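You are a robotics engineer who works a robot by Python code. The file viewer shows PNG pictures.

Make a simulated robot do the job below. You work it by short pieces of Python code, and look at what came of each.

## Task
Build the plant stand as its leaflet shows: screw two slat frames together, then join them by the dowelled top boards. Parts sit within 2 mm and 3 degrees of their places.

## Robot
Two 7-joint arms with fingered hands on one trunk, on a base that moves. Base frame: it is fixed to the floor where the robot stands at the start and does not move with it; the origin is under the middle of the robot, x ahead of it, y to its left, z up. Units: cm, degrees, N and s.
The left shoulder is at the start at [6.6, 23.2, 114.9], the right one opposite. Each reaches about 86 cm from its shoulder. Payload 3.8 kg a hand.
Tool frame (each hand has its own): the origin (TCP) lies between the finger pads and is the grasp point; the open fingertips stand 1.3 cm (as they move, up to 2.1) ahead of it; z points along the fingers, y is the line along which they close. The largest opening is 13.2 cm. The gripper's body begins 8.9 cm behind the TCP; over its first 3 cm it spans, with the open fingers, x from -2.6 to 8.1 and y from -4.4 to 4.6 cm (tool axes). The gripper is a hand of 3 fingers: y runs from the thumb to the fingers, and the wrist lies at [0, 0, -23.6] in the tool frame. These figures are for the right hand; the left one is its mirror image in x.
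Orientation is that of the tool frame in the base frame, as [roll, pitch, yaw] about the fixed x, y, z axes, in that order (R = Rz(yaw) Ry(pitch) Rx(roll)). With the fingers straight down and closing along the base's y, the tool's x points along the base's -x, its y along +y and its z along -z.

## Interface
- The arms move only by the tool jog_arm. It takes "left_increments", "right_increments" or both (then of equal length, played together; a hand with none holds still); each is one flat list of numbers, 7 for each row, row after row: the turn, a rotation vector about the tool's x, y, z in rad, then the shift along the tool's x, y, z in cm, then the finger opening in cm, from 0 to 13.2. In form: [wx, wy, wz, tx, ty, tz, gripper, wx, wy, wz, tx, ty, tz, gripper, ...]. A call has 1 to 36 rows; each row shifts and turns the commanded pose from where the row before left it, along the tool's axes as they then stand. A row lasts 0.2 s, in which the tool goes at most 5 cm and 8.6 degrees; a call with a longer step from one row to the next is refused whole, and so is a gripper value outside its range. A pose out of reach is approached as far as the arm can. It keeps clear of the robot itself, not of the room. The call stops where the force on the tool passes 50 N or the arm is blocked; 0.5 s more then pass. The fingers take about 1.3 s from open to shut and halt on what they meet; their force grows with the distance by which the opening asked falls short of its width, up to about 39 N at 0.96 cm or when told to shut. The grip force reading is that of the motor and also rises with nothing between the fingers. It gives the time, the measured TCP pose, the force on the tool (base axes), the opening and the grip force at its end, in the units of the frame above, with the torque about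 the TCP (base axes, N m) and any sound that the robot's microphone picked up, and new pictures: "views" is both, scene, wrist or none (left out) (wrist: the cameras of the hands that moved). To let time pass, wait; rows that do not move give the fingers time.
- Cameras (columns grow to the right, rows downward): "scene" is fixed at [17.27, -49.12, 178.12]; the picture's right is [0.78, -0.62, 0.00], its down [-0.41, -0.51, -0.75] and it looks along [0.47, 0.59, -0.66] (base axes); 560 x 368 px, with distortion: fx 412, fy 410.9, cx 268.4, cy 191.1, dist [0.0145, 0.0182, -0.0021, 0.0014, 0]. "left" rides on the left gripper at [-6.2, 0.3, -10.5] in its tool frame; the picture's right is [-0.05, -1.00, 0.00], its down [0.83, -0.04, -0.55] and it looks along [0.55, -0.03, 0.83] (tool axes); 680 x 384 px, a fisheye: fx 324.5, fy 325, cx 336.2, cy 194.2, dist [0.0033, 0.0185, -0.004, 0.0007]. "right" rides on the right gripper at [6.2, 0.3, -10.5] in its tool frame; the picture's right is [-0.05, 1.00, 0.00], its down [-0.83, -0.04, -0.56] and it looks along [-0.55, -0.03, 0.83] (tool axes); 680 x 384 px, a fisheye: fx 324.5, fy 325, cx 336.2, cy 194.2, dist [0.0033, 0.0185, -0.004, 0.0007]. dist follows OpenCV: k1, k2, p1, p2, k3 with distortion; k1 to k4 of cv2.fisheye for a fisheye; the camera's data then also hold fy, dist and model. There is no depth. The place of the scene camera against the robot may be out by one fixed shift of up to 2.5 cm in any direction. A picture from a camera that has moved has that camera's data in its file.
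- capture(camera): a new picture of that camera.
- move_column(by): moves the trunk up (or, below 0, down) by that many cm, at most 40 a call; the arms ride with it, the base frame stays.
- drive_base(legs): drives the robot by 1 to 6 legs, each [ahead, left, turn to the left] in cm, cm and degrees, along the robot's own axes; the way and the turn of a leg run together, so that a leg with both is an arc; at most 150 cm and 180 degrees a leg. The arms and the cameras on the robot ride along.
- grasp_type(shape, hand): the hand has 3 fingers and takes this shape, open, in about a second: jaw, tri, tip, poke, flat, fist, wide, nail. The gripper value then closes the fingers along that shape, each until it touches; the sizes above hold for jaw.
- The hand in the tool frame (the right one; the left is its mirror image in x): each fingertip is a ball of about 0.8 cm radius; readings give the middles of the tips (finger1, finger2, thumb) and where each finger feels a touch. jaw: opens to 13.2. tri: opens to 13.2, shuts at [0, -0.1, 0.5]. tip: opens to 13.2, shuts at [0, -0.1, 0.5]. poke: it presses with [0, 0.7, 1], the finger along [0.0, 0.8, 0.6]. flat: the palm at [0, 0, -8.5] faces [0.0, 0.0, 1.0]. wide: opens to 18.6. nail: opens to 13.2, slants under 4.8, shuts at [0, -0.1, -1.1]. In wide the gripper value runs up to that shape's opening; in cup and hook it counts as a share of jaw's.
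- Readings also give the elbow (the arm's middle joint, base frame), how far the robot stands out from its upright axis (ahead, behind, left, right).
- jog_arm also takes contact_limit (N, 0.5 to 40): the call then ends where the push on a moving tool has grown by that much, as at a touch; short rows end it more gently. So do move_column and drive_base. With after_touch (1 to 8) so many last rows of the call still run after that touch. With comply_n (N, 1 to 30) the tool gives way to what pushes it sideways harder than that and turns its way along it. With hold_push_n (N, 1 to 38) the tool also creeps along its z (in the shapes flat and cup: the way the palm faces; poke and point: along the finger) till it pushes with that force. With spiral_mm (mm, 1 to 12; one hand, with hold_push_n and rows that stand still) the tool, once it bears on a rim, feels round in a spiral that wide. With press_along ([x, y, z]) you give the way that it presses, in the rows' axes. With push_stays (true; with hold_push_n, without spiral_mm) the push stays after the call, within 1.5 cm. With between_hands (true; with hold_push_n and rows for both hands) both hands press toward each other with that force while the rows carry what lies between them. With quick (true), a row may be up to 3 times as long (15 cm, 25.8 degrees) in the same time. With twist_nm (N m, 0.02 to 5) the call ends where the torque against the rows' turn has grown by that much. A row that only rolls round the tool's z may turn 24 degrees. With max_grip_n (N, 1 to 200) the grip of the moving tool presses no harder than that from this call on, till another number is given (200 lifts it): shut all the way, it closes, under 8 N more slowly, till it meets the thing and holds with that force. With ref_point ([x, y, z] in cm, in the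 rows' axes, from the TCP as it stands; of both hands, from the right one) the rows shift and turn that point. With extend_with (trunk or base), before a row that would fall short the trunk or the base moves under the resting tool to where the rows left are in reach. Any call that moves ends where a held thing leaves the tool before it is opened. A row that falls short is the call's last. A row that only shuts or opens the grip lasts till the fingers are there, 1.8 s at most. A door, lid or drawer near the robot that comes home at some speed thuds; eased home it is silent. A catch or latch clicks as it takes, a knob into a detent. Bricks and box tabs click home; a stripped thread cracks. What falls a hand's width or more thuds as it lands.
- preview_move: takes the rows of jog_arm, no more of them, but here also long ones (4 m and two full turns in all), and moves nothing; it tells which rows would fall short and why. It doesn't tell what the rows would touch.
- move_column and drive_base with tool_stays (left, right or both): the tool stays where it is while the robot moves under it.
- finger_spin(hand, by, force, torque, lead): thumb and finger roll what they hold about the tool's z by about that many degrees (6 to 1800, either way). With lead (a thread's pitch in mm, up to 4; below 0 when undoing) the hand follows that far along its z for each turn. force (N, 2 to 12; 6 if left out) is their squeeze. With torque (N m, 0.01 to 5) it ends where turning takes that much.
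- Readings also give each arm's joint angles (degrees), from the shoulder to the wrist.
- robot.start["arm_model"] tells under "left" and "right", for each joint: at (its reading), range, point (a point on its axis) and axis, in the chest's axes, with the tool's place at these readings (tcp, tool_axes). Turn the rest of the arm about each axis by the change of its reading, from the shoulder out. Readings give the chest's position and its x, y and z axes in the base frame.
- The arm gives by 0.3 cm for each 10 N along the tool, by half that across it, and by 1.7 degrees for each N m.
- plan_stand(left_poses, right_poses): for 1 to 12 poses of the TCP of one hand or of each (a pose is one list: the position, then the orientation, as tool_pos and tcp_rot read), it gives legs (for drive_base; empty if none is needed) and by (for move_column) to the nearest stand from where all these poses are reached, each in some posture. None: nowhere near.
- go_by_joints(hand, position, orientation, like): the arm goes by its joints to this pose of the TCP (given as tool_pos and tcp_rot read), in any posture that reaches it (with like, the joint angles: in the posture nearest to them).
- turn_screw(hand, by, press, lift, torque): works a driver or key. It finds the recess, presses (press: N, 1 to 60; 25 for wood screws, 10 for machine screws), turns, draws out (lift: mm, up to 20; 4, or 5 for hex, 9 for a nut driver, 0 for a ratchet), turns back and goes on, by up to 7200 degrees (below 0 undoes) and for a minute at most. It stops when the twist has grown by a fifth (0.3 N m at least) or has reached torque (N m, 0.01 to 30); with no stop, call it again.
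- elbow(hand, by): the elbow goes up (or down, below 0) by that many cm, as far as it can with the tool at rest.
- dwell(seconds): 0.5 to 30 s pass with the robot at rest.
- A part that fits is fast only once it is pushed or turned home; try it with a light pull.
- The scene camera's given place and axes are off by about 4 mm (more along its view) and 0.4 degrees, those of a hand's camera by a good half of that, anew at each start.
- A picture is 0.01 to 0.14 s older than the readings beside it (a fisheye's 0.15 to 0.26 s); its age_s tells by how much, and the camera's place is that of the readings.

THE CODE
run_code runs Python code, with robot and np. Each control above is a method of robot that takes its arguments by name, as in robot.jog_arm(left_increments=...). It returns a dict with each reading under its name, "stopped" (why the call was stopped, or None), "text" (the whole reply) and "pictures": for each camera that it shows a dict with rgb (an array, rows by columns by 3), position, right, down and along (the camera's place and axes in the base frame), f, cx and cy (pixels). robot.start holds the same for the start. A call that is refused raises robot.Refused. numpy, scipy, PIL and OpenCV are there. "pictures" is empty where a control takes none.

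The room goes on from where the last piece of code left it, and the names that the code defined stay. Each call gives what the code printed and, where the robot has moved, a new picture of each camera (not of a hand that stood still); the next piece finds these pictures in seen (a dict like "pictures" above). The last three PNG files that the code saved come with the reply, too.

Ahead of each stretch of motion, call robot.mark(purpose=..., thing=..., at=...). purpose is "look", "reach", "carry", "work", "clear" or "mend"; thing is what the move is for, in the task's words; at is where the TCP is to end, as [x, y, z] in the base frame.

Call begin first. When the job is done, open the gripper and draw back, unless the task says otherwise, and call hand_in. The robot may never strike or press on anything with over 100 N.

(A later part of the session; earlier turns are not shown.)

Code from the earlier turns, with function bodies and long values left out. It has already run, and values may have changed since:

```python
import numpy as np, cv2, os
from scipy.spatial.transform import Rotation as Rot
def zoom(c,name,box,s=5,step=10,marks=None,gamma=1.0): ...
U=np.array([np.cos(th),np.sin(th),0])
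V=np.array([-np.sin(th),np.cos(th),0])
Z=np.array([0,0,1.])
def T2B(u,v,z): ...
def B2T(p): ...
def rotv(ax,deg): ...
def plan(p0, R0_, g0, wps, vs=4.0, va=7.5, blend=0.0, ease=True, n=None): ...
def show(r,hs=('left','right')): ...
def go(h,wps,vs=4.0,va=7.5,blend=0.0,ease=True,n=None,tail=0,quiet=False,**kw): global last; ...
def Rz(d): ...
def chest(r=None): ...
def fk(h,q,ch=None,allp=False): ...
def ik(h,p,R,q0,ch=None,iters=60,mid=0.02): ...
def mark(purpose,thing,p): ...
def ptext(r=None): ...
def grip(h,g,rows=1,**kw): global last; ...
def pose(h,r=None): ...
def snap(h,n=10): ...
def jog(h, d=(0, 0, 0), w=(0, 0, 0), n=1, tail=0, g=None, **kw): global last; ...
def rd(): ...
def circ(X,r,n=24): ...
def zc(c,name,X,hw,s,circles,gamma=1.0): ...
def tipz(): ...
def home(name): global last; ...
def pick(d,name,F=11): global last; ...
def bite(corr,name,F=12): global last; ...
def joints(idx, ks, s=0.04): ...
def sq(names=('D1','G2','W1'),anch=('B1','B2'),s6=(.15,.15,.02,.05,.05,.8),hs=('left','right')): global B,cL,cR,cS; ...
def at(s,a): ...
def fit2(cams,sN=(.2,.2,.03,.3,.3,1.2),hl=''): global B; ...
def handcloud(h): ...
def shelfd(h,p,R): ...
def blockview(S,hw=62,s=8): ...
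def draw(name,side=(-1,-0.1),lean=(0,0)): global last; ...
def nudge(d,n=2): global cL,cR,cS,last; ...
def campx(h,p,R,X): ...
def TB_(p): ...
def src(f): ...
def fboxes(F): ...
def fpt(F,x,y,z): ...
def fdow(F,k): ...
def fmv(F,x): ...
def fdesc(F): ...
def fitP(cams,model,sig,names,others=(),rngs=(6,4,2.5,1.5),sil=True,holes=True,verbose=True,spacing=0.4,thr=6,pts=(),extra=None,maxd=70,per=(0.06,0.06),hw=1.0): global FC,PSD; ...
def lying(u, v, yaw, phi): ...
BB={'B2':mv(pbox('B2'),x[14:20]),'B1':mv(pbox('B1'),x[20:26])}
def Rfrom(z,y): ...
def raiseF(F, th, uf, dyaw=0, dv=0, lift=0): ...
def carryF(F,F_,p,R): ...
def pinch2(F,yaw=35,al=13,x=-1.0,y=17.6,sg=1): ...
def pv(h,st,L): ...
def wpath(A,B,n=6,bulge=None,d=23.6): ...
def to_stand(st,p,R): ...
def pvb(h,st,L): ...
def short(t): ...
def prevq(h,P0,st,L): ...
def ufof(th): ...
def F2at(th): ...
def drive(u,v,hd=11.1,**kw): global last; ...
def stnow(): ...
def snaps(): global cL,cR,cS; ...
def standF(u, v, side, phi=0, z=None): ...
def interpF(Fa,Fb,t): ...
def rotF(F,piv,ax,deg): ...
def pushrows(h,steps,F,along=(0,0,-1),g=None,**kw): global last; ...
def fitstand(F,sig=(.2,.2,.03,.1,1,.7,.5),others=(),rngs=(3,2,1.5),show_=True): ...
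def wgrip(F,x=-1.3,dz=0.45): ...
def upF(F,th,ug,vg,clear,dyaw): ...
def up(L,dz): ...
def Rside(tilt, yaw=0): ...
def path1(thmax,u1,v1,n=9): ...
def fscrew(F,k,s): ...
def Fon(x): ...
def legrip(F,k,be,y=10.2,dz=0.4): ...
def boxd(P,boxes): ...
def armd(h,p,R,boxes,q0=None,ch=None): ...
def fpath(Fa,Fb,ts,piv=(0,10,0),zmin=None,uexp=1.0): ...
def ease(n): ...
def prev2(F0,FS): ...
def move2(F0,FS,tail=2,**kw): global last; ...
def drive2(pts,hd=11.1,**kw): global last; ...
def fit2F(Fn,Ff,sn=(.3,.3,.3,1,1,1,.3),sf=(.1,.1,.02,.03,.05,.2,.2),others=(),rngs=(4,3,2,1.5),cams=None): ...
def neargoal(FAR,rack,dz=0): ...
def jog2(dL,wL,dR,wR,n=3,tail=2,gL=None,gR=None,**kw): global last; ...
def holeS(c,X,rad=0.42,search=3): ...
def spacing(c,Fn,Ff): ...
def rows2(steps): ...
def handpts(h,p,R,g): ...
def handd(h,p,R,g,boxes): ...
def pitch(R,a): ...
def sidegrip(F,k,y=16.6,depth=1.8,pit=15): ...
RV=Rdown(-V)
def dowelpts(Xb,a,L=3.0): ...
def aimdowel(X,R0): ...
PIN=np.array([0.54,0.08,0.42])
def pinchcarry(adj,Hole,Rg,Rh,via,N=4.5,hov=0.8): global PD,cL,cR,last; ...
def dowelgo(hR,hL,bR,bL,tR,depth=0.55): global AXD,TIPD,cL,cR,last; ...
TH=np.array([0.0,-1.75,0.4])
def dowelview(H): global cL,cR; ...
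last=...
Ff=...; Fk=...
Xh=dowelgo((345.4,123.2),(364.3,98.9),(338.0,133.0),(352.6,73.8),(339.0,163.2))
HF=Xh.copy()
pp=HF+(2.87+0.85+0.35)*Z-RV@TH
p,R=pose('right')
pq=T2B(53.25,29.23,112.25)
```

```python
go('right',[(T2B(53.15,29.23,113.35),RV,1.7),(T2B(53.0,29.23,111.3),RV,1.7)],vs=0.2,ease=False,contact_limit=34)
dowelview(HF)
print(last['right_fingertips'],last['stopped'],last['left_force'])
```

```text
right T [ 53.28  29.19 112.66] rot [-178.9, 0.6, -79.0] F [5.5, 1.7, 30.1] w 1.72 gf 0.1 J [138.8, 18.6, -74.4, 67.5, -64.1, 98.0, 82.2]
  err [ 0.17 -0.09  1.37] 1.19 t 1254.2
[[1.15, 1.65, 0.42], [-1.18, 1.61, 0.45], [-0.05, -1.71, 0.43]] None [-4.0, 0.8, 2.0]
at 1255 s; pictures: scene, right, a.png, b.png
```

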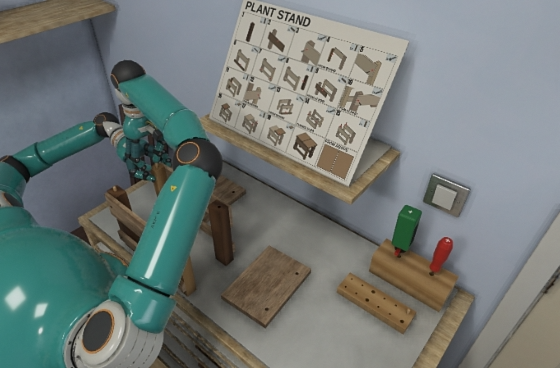

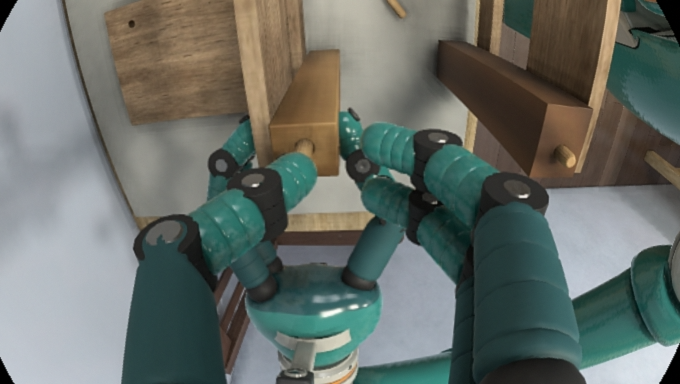

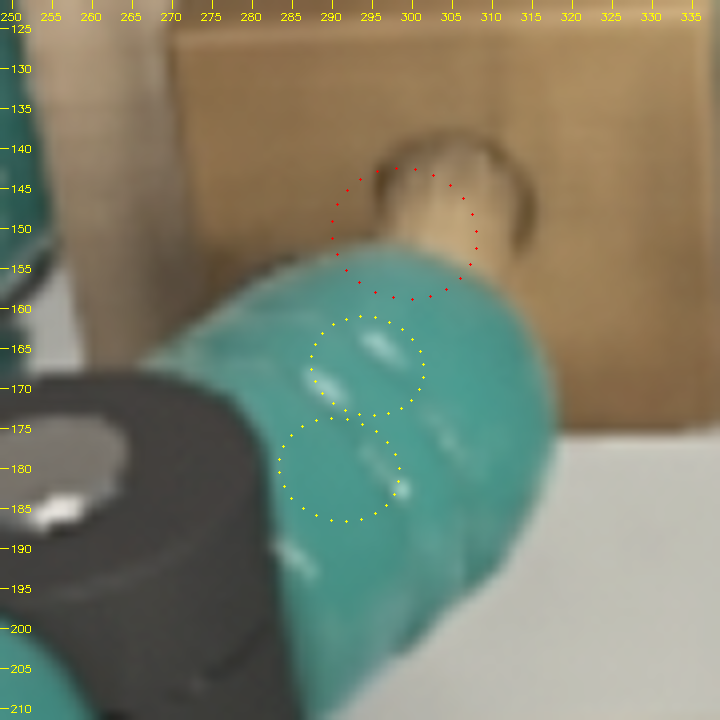

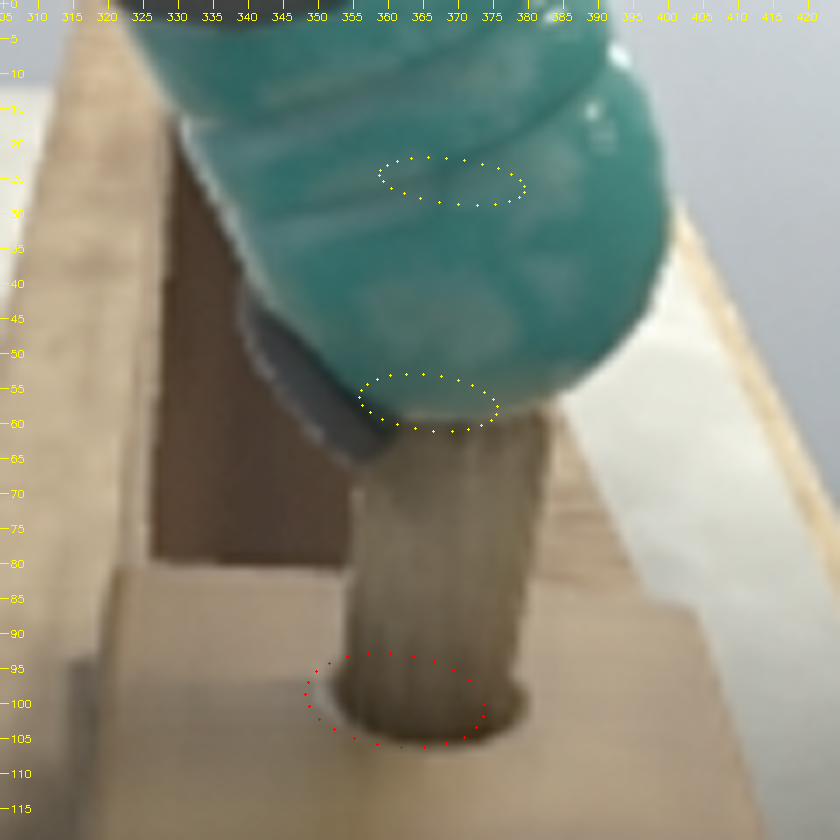

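```python
robot_last=None
p,R=pose('right')
g=1.7
row=[0,0,0]+list(RV.T@T2B(0.06,0.02,-0.62)/5)+[g]
last=robot.jog_arm(right_increments=[float(a) for a in row*5]); show(last,('right',))
dowelview(HF)
print(last['right_fingertips'],last['stopped'],last['left_force'])
```

```text
right T [ 53.32  29.1  112.36] rot [-178.7, 0.7, -79.0] F [5.3, -0.4, 35.1] w 1.8 gf 0.1 J [138.7, 18.7, -74.5, 68.1, -64.4, 97.6, 82.5]
[[1.15, 1.65, 0.42], [-1.18, 1.61, 0.45], [-0.03, -1.7, 0.32]] None [-2.2, 0.3, 1.6]
at 1259 s; pictures: scene, a.png, b.png
```

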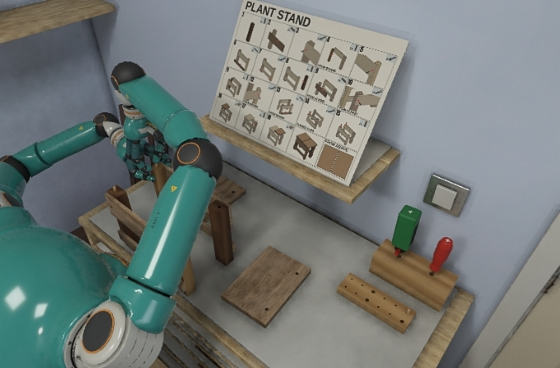

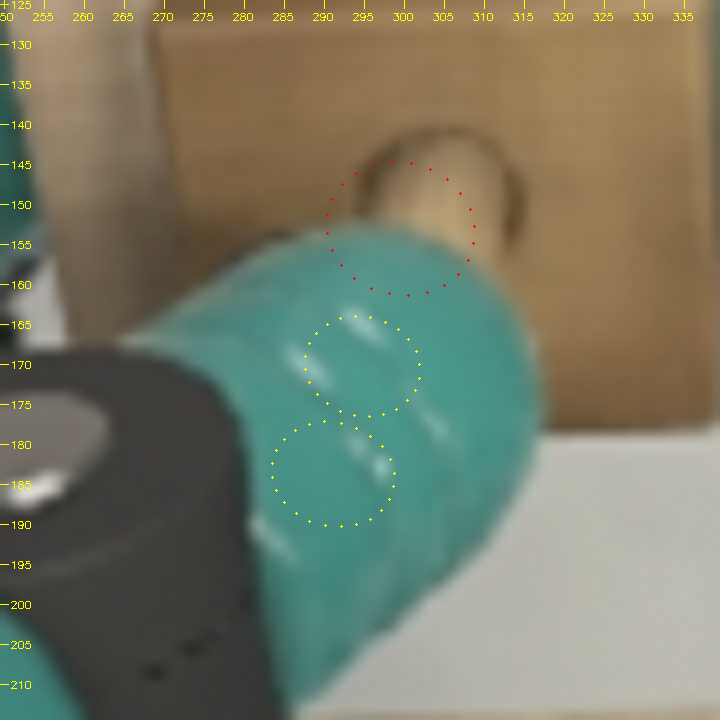

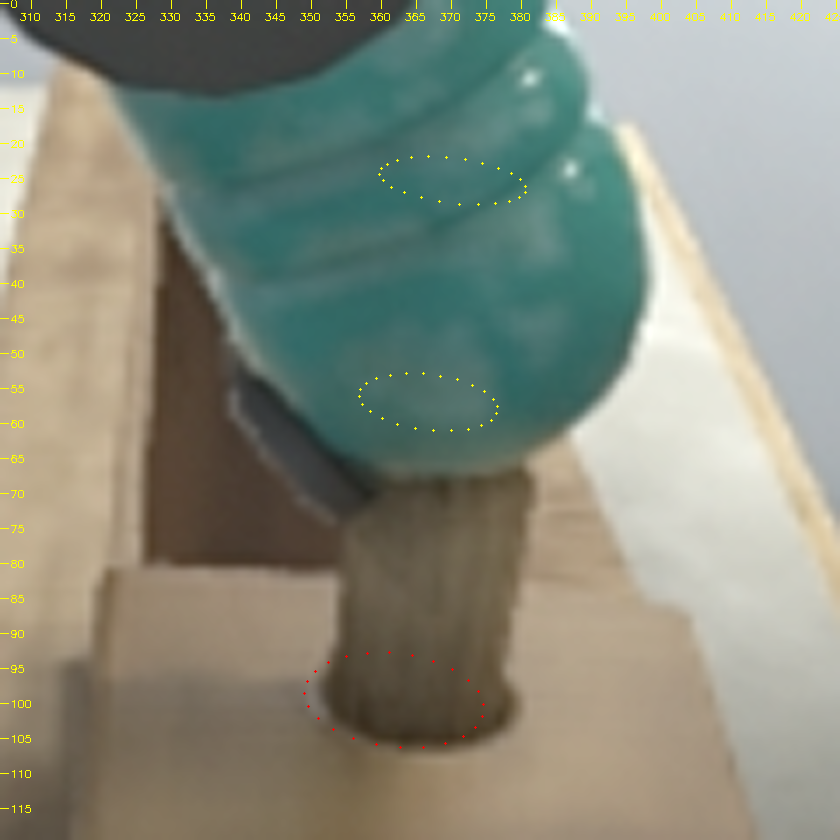

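```python
row=[0,0,0]+list(RV.T@T2B(0.0,0.02,-0.3)/3)+[g]
last=robot.jog_arm(right_increments=[float(a) for a in row*3]); show(last,('right',))
print(last['right_fingertips'],last['stopped'],last['left_force'])
dowelview(HF)
```

```text
right T [ 53.19  29.16 112.4 ] rot [-178.6, 0.6, -79.2] F [5.5, -0.7, 37.9] w 1.61 gf 0.0 J [138.6, 18.8, -74.5, 68.5, -64.5, 97.4, 82.8]
[[1.15, 1.65, 0.42], [-1.18, 1.61, 0.45], [-0.03, -1.58, 0.4]] None [-4.1, 0.8, -0.8]
at 1263 s; pictures: scene, a.png, b.png
```

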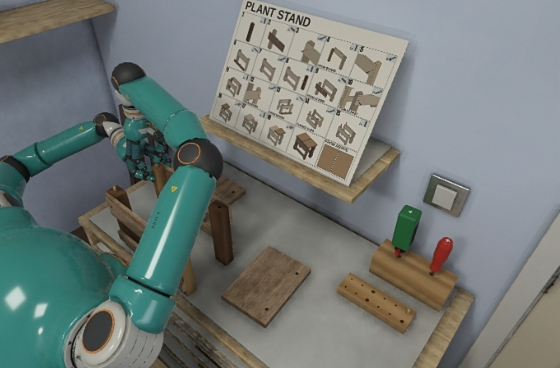

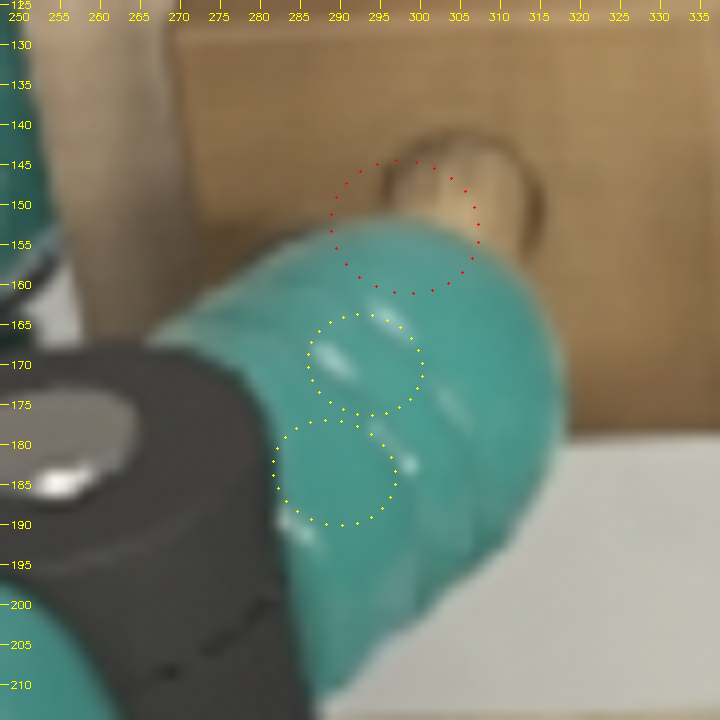

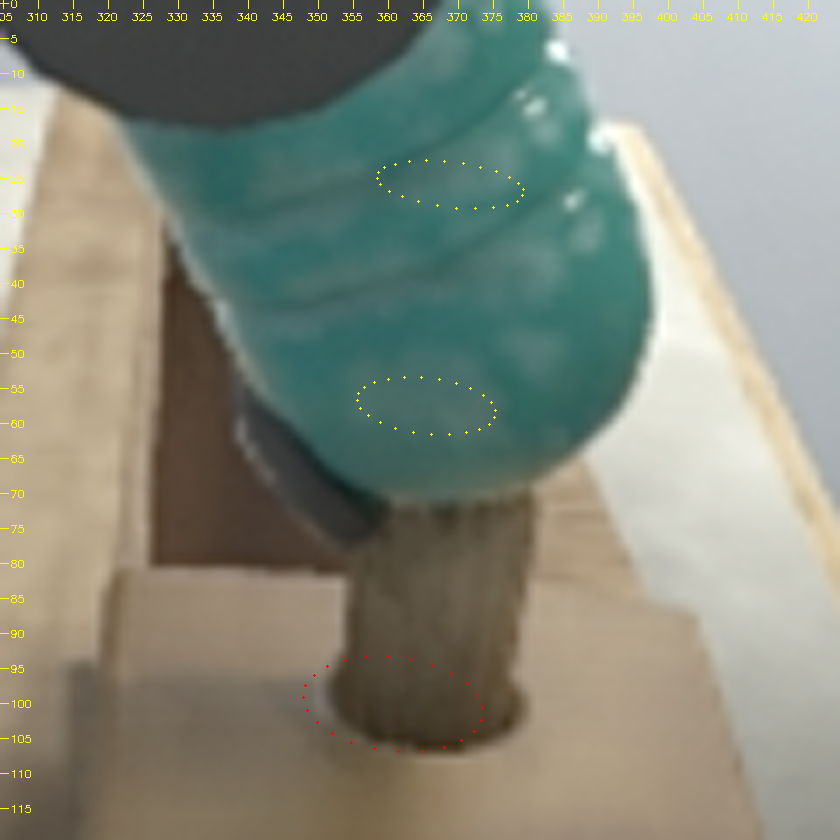

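```python
pu=T2B(53.2,29.2,116.0)
mark('clear','dowel',pu)
rows=[]
for dz in (0.5,0.5,0.6,0.9,1.3,1.2,0.6,0,0):
    rows+=[0,0,0]+list(RV.T@T2B(0.03 if dz==0.5 else 0,0,dz))+[1.7]
last=robot.jog_arm(right_increments=[float(a) for a in rows]); show(last,('right','left'))
cR=snap('right',6); cL=snap('left',6); cS=snap('scene',6)
cs=[(circ(HF,0.41),(255,0,0))]+[(circ(HF+h*Z,0.29),(255,255,0)) for h in (1.0,1.5)]
zc(cR,'a.png',HF+0.5*Z,45,8,cs,gamma=0.8); zc(cL,'b.png',HF+0.8*Z,60,7,cs,gamma=0.7)
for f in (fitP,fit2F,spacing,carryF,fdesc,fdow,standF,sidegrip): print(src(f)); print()
```

```text
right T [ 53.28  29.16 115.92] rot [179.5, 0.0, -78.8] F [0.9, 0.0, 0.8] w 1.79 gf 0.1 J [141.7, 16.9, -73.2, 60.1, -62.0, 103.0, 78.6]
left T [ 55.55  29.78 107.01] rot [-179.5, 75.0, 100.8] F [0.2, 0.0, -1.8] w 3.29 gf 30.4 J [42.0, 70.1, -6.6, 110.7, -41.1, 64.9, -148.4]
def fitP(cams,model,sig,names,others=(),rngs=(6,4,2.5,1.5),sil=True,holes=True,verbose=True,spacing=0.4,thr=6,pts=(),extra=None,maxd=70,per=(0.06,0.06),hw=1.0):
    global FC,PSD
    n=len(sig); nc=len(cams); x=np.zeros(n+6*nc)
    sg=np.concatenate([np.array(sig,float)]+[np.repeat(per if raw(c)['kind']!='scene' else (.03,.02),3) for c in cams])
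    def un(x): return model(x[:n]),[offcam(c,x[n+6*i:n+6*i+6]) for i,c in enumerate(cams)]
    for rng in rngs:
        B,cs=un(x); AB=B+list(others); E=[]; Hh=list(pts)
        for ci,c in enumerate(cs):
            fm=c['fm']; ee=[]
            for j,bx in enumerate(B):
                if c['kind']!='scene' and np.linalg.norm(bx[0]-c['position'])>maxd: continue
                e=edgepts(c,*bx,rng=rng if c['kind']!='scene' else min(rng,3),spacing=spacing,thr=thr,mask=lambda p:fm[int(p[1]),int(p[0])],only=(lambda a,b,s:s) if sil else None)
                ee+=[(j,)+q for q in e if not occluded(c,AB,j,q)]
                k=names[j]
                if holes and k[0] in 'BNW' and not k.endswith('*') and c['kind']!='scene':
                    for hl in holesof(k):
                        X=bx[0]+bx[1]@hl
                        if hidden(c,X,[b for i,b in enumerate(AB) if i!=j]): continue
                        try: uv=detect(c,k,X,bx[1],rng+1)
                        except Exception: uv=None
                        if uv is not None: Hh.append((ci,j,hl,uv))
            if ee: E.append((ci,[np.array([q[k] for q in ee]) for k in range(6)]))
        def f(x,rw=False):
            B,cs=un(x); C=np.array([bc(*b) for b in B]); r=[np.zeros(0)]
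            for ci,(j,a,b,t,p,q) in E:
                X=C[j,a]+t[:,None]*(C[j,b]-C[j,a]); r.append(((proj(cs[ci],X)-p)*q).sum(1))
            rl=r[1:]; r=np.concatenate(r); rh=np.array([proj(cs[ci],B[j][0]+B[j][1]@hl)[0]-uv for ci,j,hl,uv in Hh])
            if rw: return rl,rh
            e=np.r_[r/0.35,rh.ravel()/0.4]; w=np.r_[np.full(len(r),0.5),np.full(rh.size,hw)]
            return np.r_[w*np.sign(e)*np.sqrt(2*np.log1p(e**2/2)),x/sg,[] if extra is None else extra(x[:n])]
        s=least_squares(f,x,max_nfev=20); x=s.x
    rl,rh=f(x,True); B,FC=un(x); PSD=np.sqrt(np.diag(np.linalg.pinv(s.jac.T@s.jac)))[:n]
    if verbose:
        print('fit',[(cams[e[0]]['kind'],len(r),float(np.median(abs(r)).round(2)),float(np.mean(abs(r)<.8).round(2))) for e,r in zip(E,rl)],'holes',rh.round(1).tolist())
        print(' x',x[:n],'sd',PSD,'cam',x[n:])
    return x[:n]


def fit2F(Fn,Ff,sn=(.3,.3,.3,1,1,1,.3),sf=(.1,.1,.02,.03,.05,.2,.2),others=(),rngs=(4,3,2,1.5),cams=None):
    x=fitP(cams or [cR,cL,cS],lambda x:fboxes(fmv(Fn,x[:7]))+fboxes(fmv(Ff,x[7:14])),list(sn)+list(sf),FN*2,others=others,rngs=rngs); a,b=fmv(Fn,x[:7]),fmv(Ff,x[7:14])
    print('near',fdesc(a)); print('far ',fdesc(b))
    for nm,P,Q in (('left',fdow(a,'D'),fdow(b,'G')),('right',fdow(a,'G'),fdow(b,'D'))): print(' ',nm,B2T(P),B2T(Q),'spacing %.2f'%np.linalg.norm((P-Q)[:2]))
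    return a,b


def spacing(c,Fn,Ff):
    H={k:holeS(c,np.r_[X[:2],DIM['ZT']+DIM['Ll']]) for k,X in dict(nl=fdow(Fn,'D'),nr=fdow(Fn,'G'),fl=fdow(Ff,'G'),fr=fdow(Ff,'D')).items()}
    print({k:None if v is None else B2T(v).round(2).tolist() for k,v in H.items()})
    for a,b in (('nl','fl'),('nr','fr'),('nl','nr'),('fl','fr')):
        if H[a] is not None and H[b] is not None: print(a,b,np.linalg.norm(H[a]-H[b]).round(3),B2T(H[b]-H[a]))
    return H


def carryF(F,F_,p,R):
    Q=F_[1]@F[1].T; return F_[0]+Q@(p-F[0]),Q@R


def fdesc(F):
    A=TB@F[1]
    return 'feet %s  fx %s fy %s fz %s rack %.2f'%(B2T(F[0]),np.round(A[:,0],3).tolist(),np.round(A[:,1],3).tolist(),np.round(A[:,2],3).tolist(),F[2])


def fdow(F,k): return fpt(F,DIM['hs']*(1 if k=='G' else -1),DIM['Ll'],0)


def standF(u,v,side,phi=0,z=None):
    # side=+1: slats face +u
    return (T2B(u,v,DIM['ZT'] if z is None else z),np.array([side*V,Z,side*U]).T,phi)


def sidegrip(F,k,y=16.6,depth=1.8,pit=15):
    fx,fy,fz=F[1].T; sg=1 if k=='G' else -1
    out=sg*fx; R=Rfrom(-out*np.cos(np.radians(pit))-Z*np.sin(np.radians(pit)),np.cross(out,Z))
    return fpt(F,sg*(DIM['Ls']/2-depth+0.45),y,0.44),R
at 1268 s; pictures: scene, right, a.png, b.png
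```

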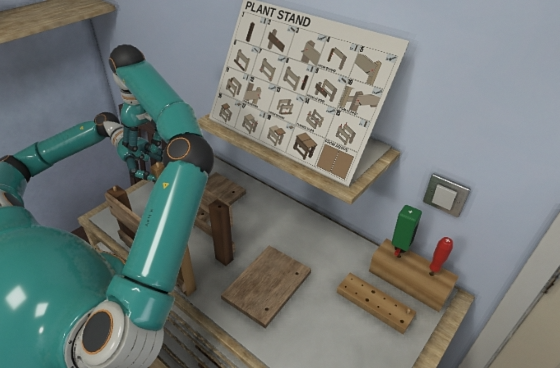

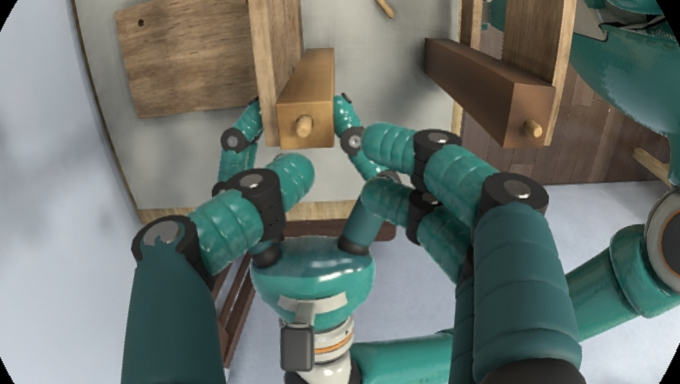

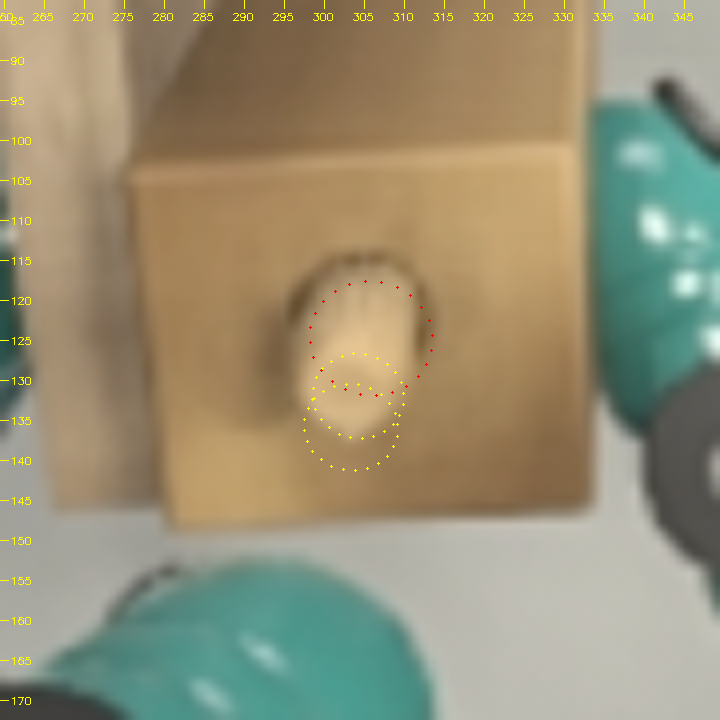

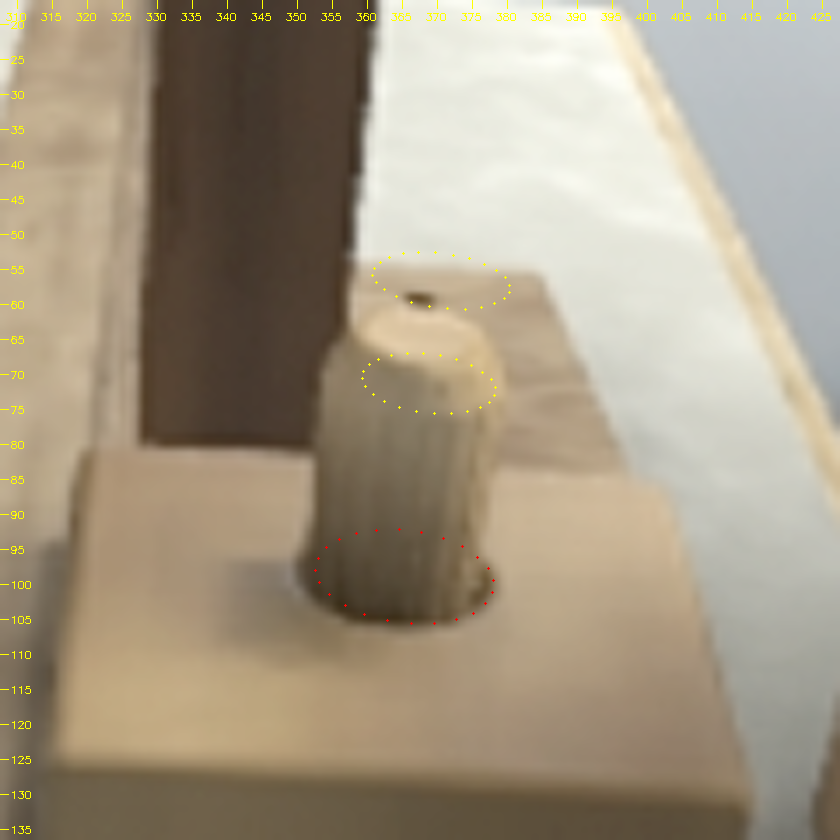

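```python
mark('work','dowel',T2B(53.2,29.2,112.25))
go('right',[(T2B(53.27,29.2,113.0),RV,1.7)],vs=1.2)
p,R=pose('right')
rows=[]
for d in [(-0.012,0.008,-0.29)]*9+[(0,0,0)]:
    rows+=[0,0,0]+list(RV.T@T2B(*d))+[1.7]
last=robot.jog_arm(right_increments=[float(a) for a in rows]); show(last,('right',))
print(last['right_fingertips'],last['stopped'],last['left_force'])
dowelview(HF)
```

```text
right T [ 53.23  29.35 112.91] rot [179.8, -0.4, -78.9] F [0.0, -0.6, 0.1] w 1.79 gf 0.2 J [139.3, 17.6, -74.3, 65.1, -63.3, 99.8, 81.1]
  err [-0.07  0.1  -0.04] 0.41 t 1270.1
right T [ 53.2   29.17 112.34] rot [-178.0, 0.3, -79.2] F [3.2, -1.7, 39.7] w 1.79 gf 0.1 J [138.9, 18.4, -74.6, 68.1, -64.9, 97.6, 82.9]
[[1.15, 1.65, 0.42], [-1.18, 1.61, 0.45], [0.05, -1.59, 0.24]] None [0.1, 2.2, 1.6]
at 1274 s; pictures: scene, right, a.png, b.png
```

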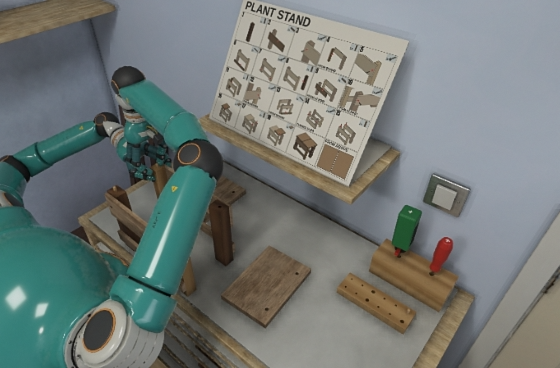

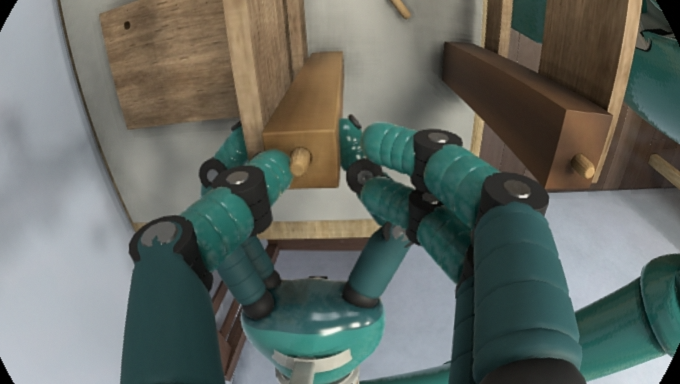

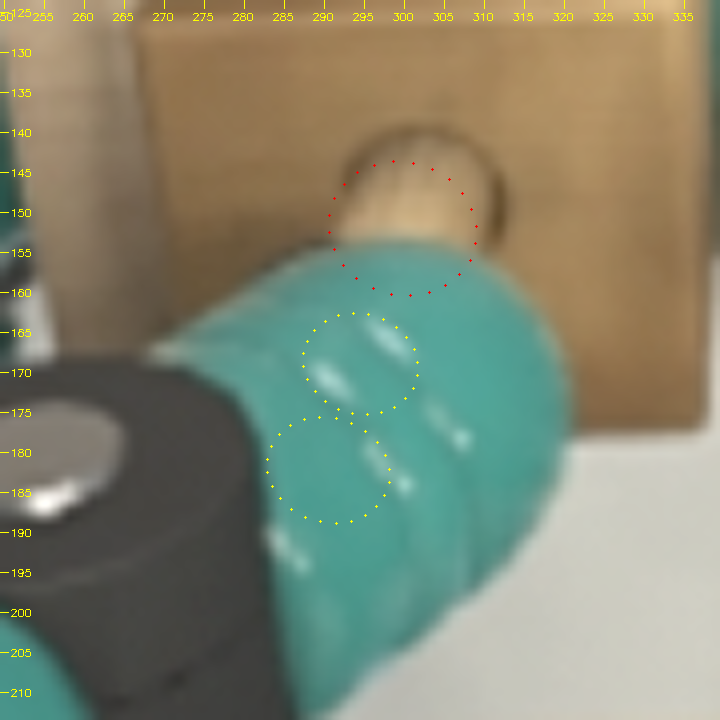

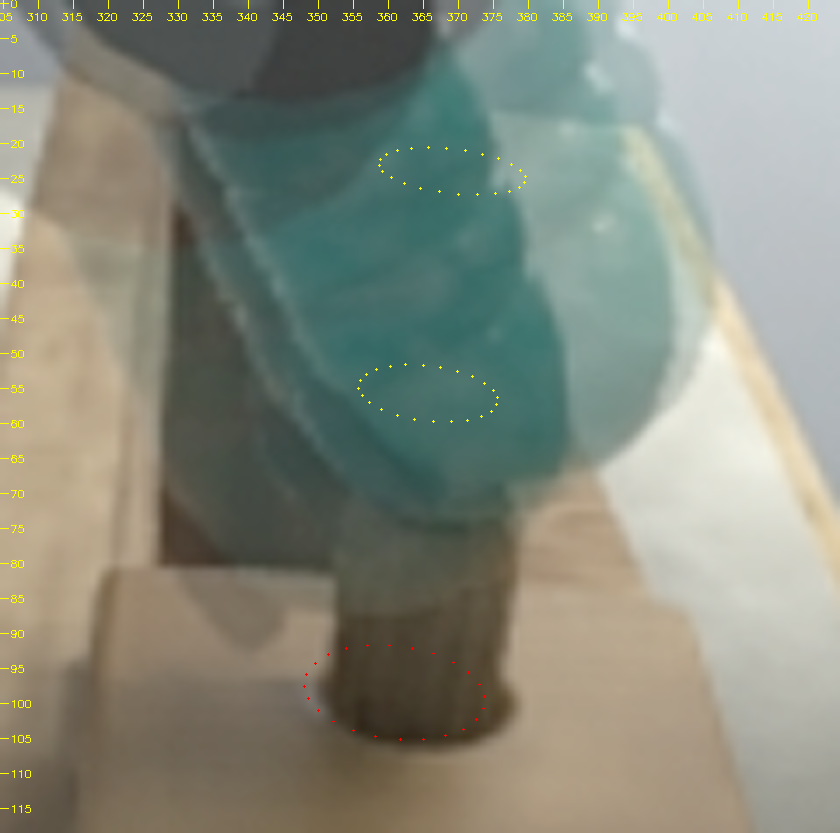

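```python
mark('clear','dowel',pu)
rows=[]
for dz in (0.5,0.6,0.8,1.1,1.4,1.2,0.4,0,0):
    rows+=[0,0,0]+list(RV.T@T2B(0,0,dz))+[1.7]
last=robot.jog_arm(right_increments=[float(a) for a in rows]); show(last,('right','left')); ptext()
cR=snap('right',6); cL=snap('left',6); cS=snap('scene',6)
cs=[(circ(HF,0.41),(255,0,0))]+[(circ(HF+h*Z,0.29),(255,255,0)) for h in (1.0,1.5)]
zc(cR,'a.png',HF+0.5*Z,45,8,cs,gamma=0.8); zc(cL,'b.png',HF+0.8*Z,60,7,cs,gamma=0.7)
Fk,Ff=fit2F(Fk,Ff,sn=(.15,.15,.02,.05,.05,.3,.2),sf=(.2,.2,.05,.5,.5,.5,.2))
```

```text
right T [ 53.04  29.33 116.52] rot [-179.9, -0.3, -78.9] F [-0.3, -0.6, -0.7] w 1.74 gf 0.1 J [142.5, 16.5, -72.9, 59.5, -62.0, 103.6, 78.8]
left T [ 55.51  29.78 107.03] rot [-179.4, 75.1, 100.8] F [0.1, -0.4, 1.3] w 3.23 gf 30.5 J [42.0, 70.1, -6.7, 110.6, -41.1, 65.0, -148.4]
left_touch: [[-1.21, 1.86, 0.49], [1.2, 1.84, 0.51], [0.02, -2.15, 0.25]]
stops so far: 2, the hardest at 83 N
fit [('right', 246, 0.18, 0.93), ('left', 418, 0.18, 0.92), ('scene', 301, 0.14, 0.96)] holes []
 x [ 0.04 -0.    0.01 -0.01 -0.03  0.03 -0.23 -0.14  0.04 -0.02  0.19  0.13  0.03 -0.13] sd [0.04 0.04 0.02 0.04 0.04 0.05 0.08 0.04 0.04 0.03 0.13 0.05 0.06 0.13] cam [-0.12 -0.01  0.11 -0.   -0.03 -0.02  0.   -0.08  0.07 -0.03  0.04 -0.04 -0.03  0.   -0.01 -0.   -0.03 -0.  ]
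near feet [41.98 17.62 90.21]  fx [-0.011, -1.0, 0.002] fy [0.0, 0.002, 1.0] fz [-1.0, 0.011, 0.0] rack 0.03
far  feet [54.88 17.22 90.16]  fx [0.005, 1.0, 0.002] fy [0.001, -0.002, 1.0] fz [1.0, -0.005, -0.001] rack 0.34
  left [ 42.11  29.45 110.14] [ 54.96  29.1  110.15] spacing 12.86
  right [ 41.86   5.86 110.2 ] [ 54.84   5.5  110.1 ] spacing 12.99
at 1278 s; pictures: scene, right, a.png, b.png
```

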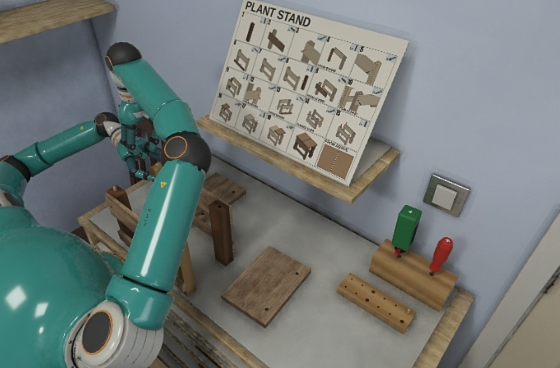

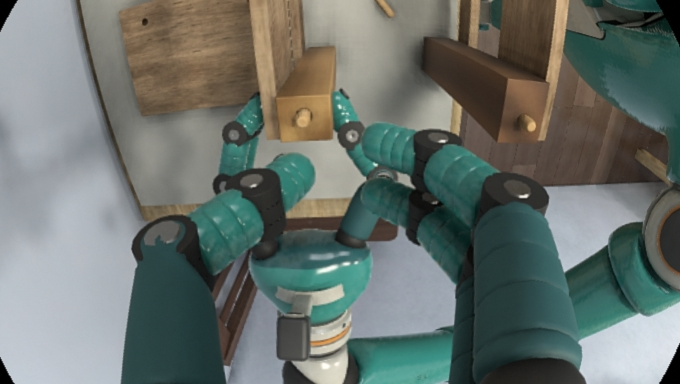

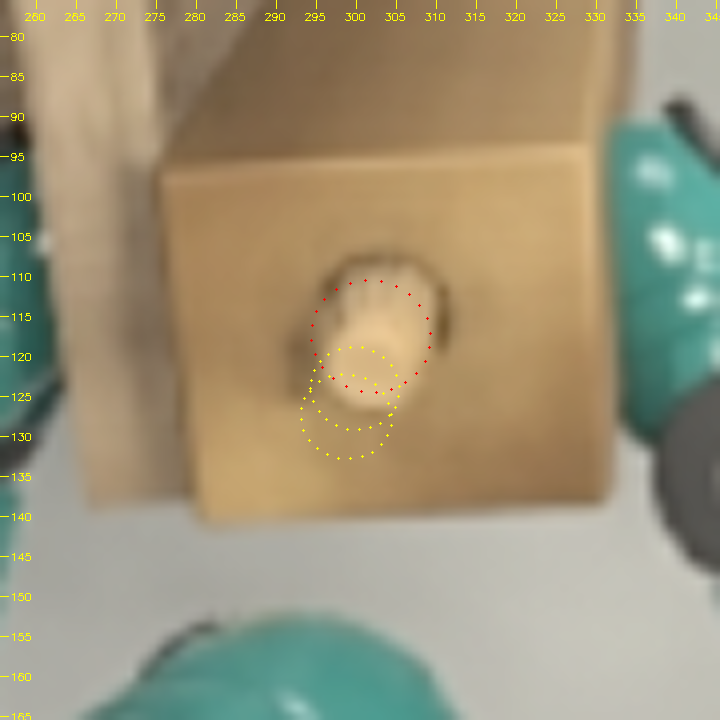

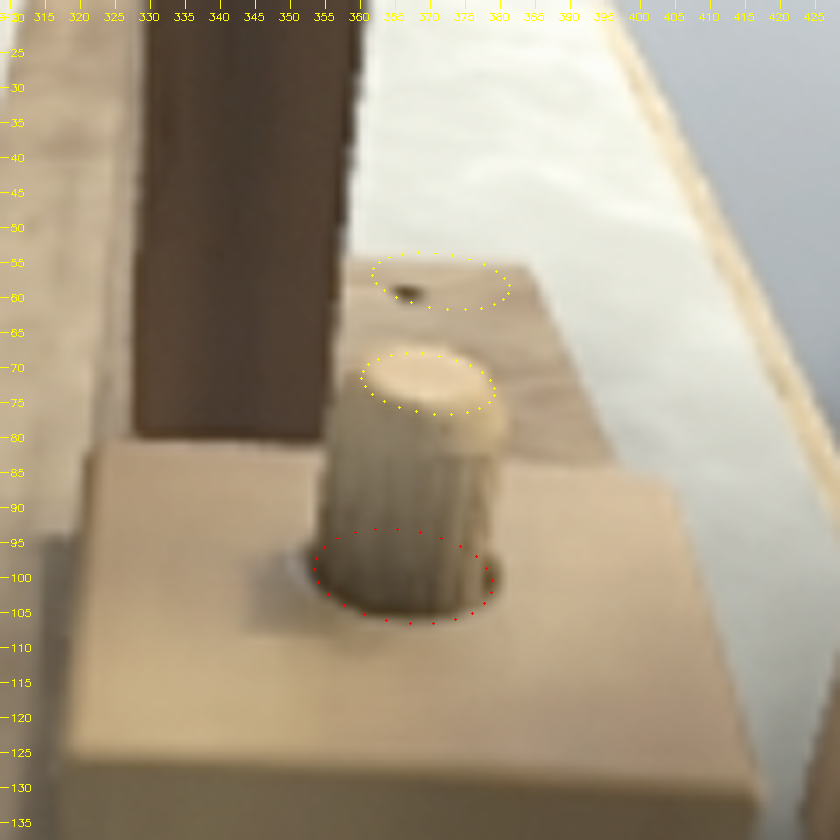

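```python
cRf=FC[0]
HA=fdow(Fk,'D'); HBd=fdow(Ff,'G')
cs=[(circ(HA,0.41),(255,0,0))]+[(circ(HA+h*Z,0.29),(255,255,0)) for h in (1.0,)]+[(circ(HA+h*Z,0.29),(0,255,255)) for h in (1.5,)]
cRf['rgb']=cR['rgb']
zc(cRf,'a.png',HA+0.5*Z,30,14,cs,gamma=0.7)
print(B2T(HA),B2T(HBd))
import PIL
zoom(cS,'b.png',(225,0,410,190),5,20)
```

```text
[ 42.11  29.45 110.14] [ 54.96  29.1  110.15]
at 1278 s; pictures: a.png, b.png
```

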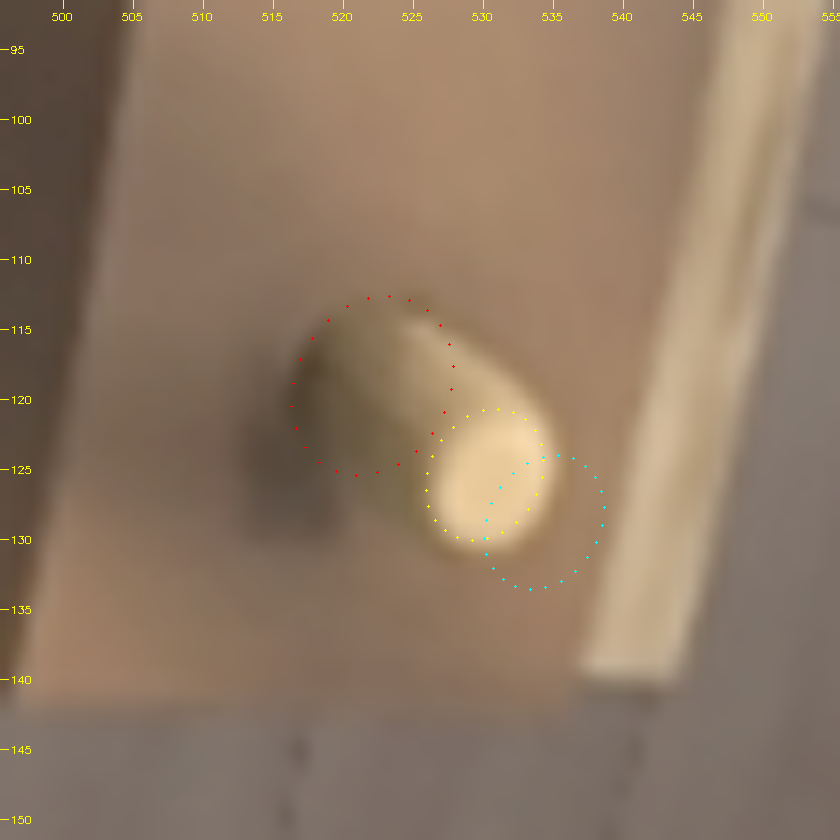

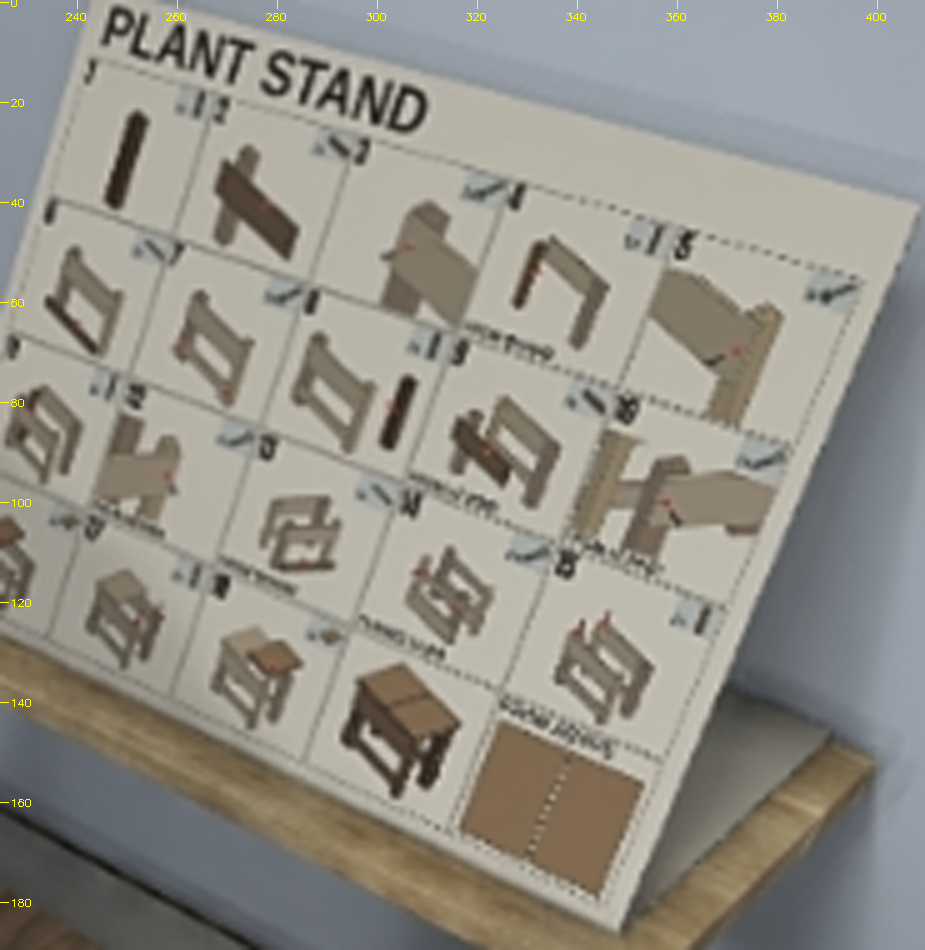

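```python
def trace(h,L,q0=None,ch=None,start=None,verbose=True):
    q=np.array(last[h+'_joint angles'] if q0 is None else q0,float); ch=ch or chest()
    p0,R0=start or fk(h,q,ch); out=[]
    for p,R in L:
        worst=0; Q=[]
        for pp,RR,g in plan(p0,R0,0,[(p,R,0)],6,12,0,False):
            q,e,a,el=ik(h,pp,RR,q,ch,iters=16); worst=max(worst,e+a*0.3); Q.append(q)
        p0,R0=p,R; out.append(q)
        if verbose: print(' ',h[0],B2T(p).round(1),'q',q.round(0),'err %.1f'%worst,'elbow',B2T(el).round(0))
    return out
def bpose(ctr,Rb): return (np.array(ctr,float),Rb,BB['B2'][2])
def widegrip(bx,off=0,s=1):
    c,Rb,d=bx; R=Rfrom(-Rb[:,2],s*Rb[:,1]); return c+off*Rb[:,0]-0.45*R[:,2],R
def edgepinch(bx,off=0,s=1,depth=6.0):
    # s=+1: thumb on the hole face
    c,Rb,d=bx; R=Rfrom(Rb[:,1],-s*Rb[:,2]); return c+off*Rb[:,0]+(-d[1]/2+depth-0.45)*Rb[:,1],R
B2=BB['B2']; RbT=np.array([U,V,Z]).T
for s in (1,-1):
  for dirn in (1,-1):
    print('R s',s,'dir',dirn)
    pg,Rg=widegrip(B2,0,s); a=40
    Rh=rotv(U,a)@Rz(180)@RbT; Bh=bpose(T2B(48,-8,108),Rh); ph,Rhh=widegrip(Bh,0,s)
    Rm=rotv(U,a/2)@Rz(90*dirn)@RbT; pm,Rmm=widegrip(bpose(T2B(50,-12,103),Rm),0,s)
    p,R=pose('right')
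    trace('right',[(T2B(52,10,122),Rot.from_matrix([R,Rg]).mean().as_matrix()),(pg+12*Z,Rg),(pg,Rg),(pg+6*Z,Rg),(pm,Rmm),(ph,Rhh)])
```

```text
R s 1 dir 1
  r [ 52.  10. 122.] q [151.  52. -86.  89. -47. 101. 115.] err 0.0 elbow [ 41. -17. 138.]
  r [ 55.9  -8.5 103.5] q [133.  81. -98. 115. -66.  84. 143.] err 0.0 elbow [ 37. -32. 129.]
  r [55.9 -8.5 91.5] q [ 118.   78. -101.  119.  -79.   71.  148.] err 0.0 elbow [ 40. -32. 124.]
  r [55.9 -8.5 97.5] q [124.  80. -97. 118. -73.  79. 146.] err 0.0 elbow [ 39. -32. 126.]
  r [ 50.  -12.2 103.4] q [112. 105. -79. 124. -55.  77.  43.] err 0.0 elbow [ 27. -39. 124.]
  r [ 48.   -8.3 108.3] q [106. 112. -73. 125. -35.  68. -57.] err 0.0 elbow [ 23. -40. 124.]
R s 1 dir -1
  r [ 52.  10. 122.] q [151.  52. -86.  89. -47. 101. 115.] err 0.0 elbow [ 41. -17. 138.]
  r [ 55.9  -8.5 103.5] q [133.  81. -98. 115. -66.  84. 143.] err 0.0 elbow [ 37. -32. 129.]
  r [55.9 -8.5 91.5] q [ 118.   78. -101.  119.  -79.   71.  148.] err 0.0 elbow [ 40. -32. 124.]
  r [55.9 -8.5 97.5] q [124.  80. -97. 118. -73.  79. 146.] err 0.0 elbow [ 39. -32. 126.]
  r [ 50.  -12.2 103.4] q [ 153.   89. -146.  100.  -27.   70.  171.] err 12.7 elbow [ 32. -35. 130.]
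  r [ 48.   -8.3 108.3] q [130. 112. -97. 125. 143. -69. 123.] err 23.6 elbow [ 23. -40. 124.]
R s -1 dir 1
  r [ 52.  10. 122.] q [147.  52. -81.  89. -49. 103.  27.] err 0.0 elbow [ 42. -17. 137.]
  r [ 55.9  -8.5 103.5] q [125.  81. -88. 115. -68.  88. -36.] err 0.0 elbow [ 38. -33. 127.]
  r [55.9 -8.5 91.5] q [112.  79. -93. 120. -81.  75. -32.] err 0.0 elbow [ 40. -33. 123.]
  r [55.9 -8.5 97.5] q [118.  81. -89. 118. -74.  82. -33.] err 0.0 elbow [ 39. -33. 125.]
  r [ 50.  -12.2 103.4] q [ 108.  105.  -74.  124.  -55.   77. -137.] err 0.0 elbow [ 27. -39. 124.]
  r [ 48.   -8.3 108.3] q [  61.   53.   20.  133.  -61.  114. -171.] err 9.3 elbow [ 40. -31. 102.]
R s -1 dir -1
  r [ 52.  10. 122.] q [147.  52. -81.  89. -49. 103.  27.] err 0.0 elbow [ 42. -17. 137.]
  r [ 55.9  -8.5 103.5] q [125.  81. -88. 115. -68.  88. -36.] err 0.0 elbow [ 38. -33. 127.]
  r [55.9 -8.5 91.5] q [112.  79. -93. 120. -81.  75. -32.] err 0.0 elbow [ 40. -33. 123.]
  r [55.9 -8.5 97.5] q [118.  81. -89. 118. -74.  82. -33.] err 0.0 elbow [ 39. -33. 125.]
  r [ 50.  -12.2 103.4] q [116. 105. -83. 124. -55.  77.  43.] err 0.0 elbow [ 27. -39. 124.]
  r [ 48.   -8.3 108.3] q [110. 112. -76. 125. -36.  68. 123.] err 0.0 elbow [ 23. -40. 124.]
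at 1281 s; pictures: none, as the robot has not moved
```

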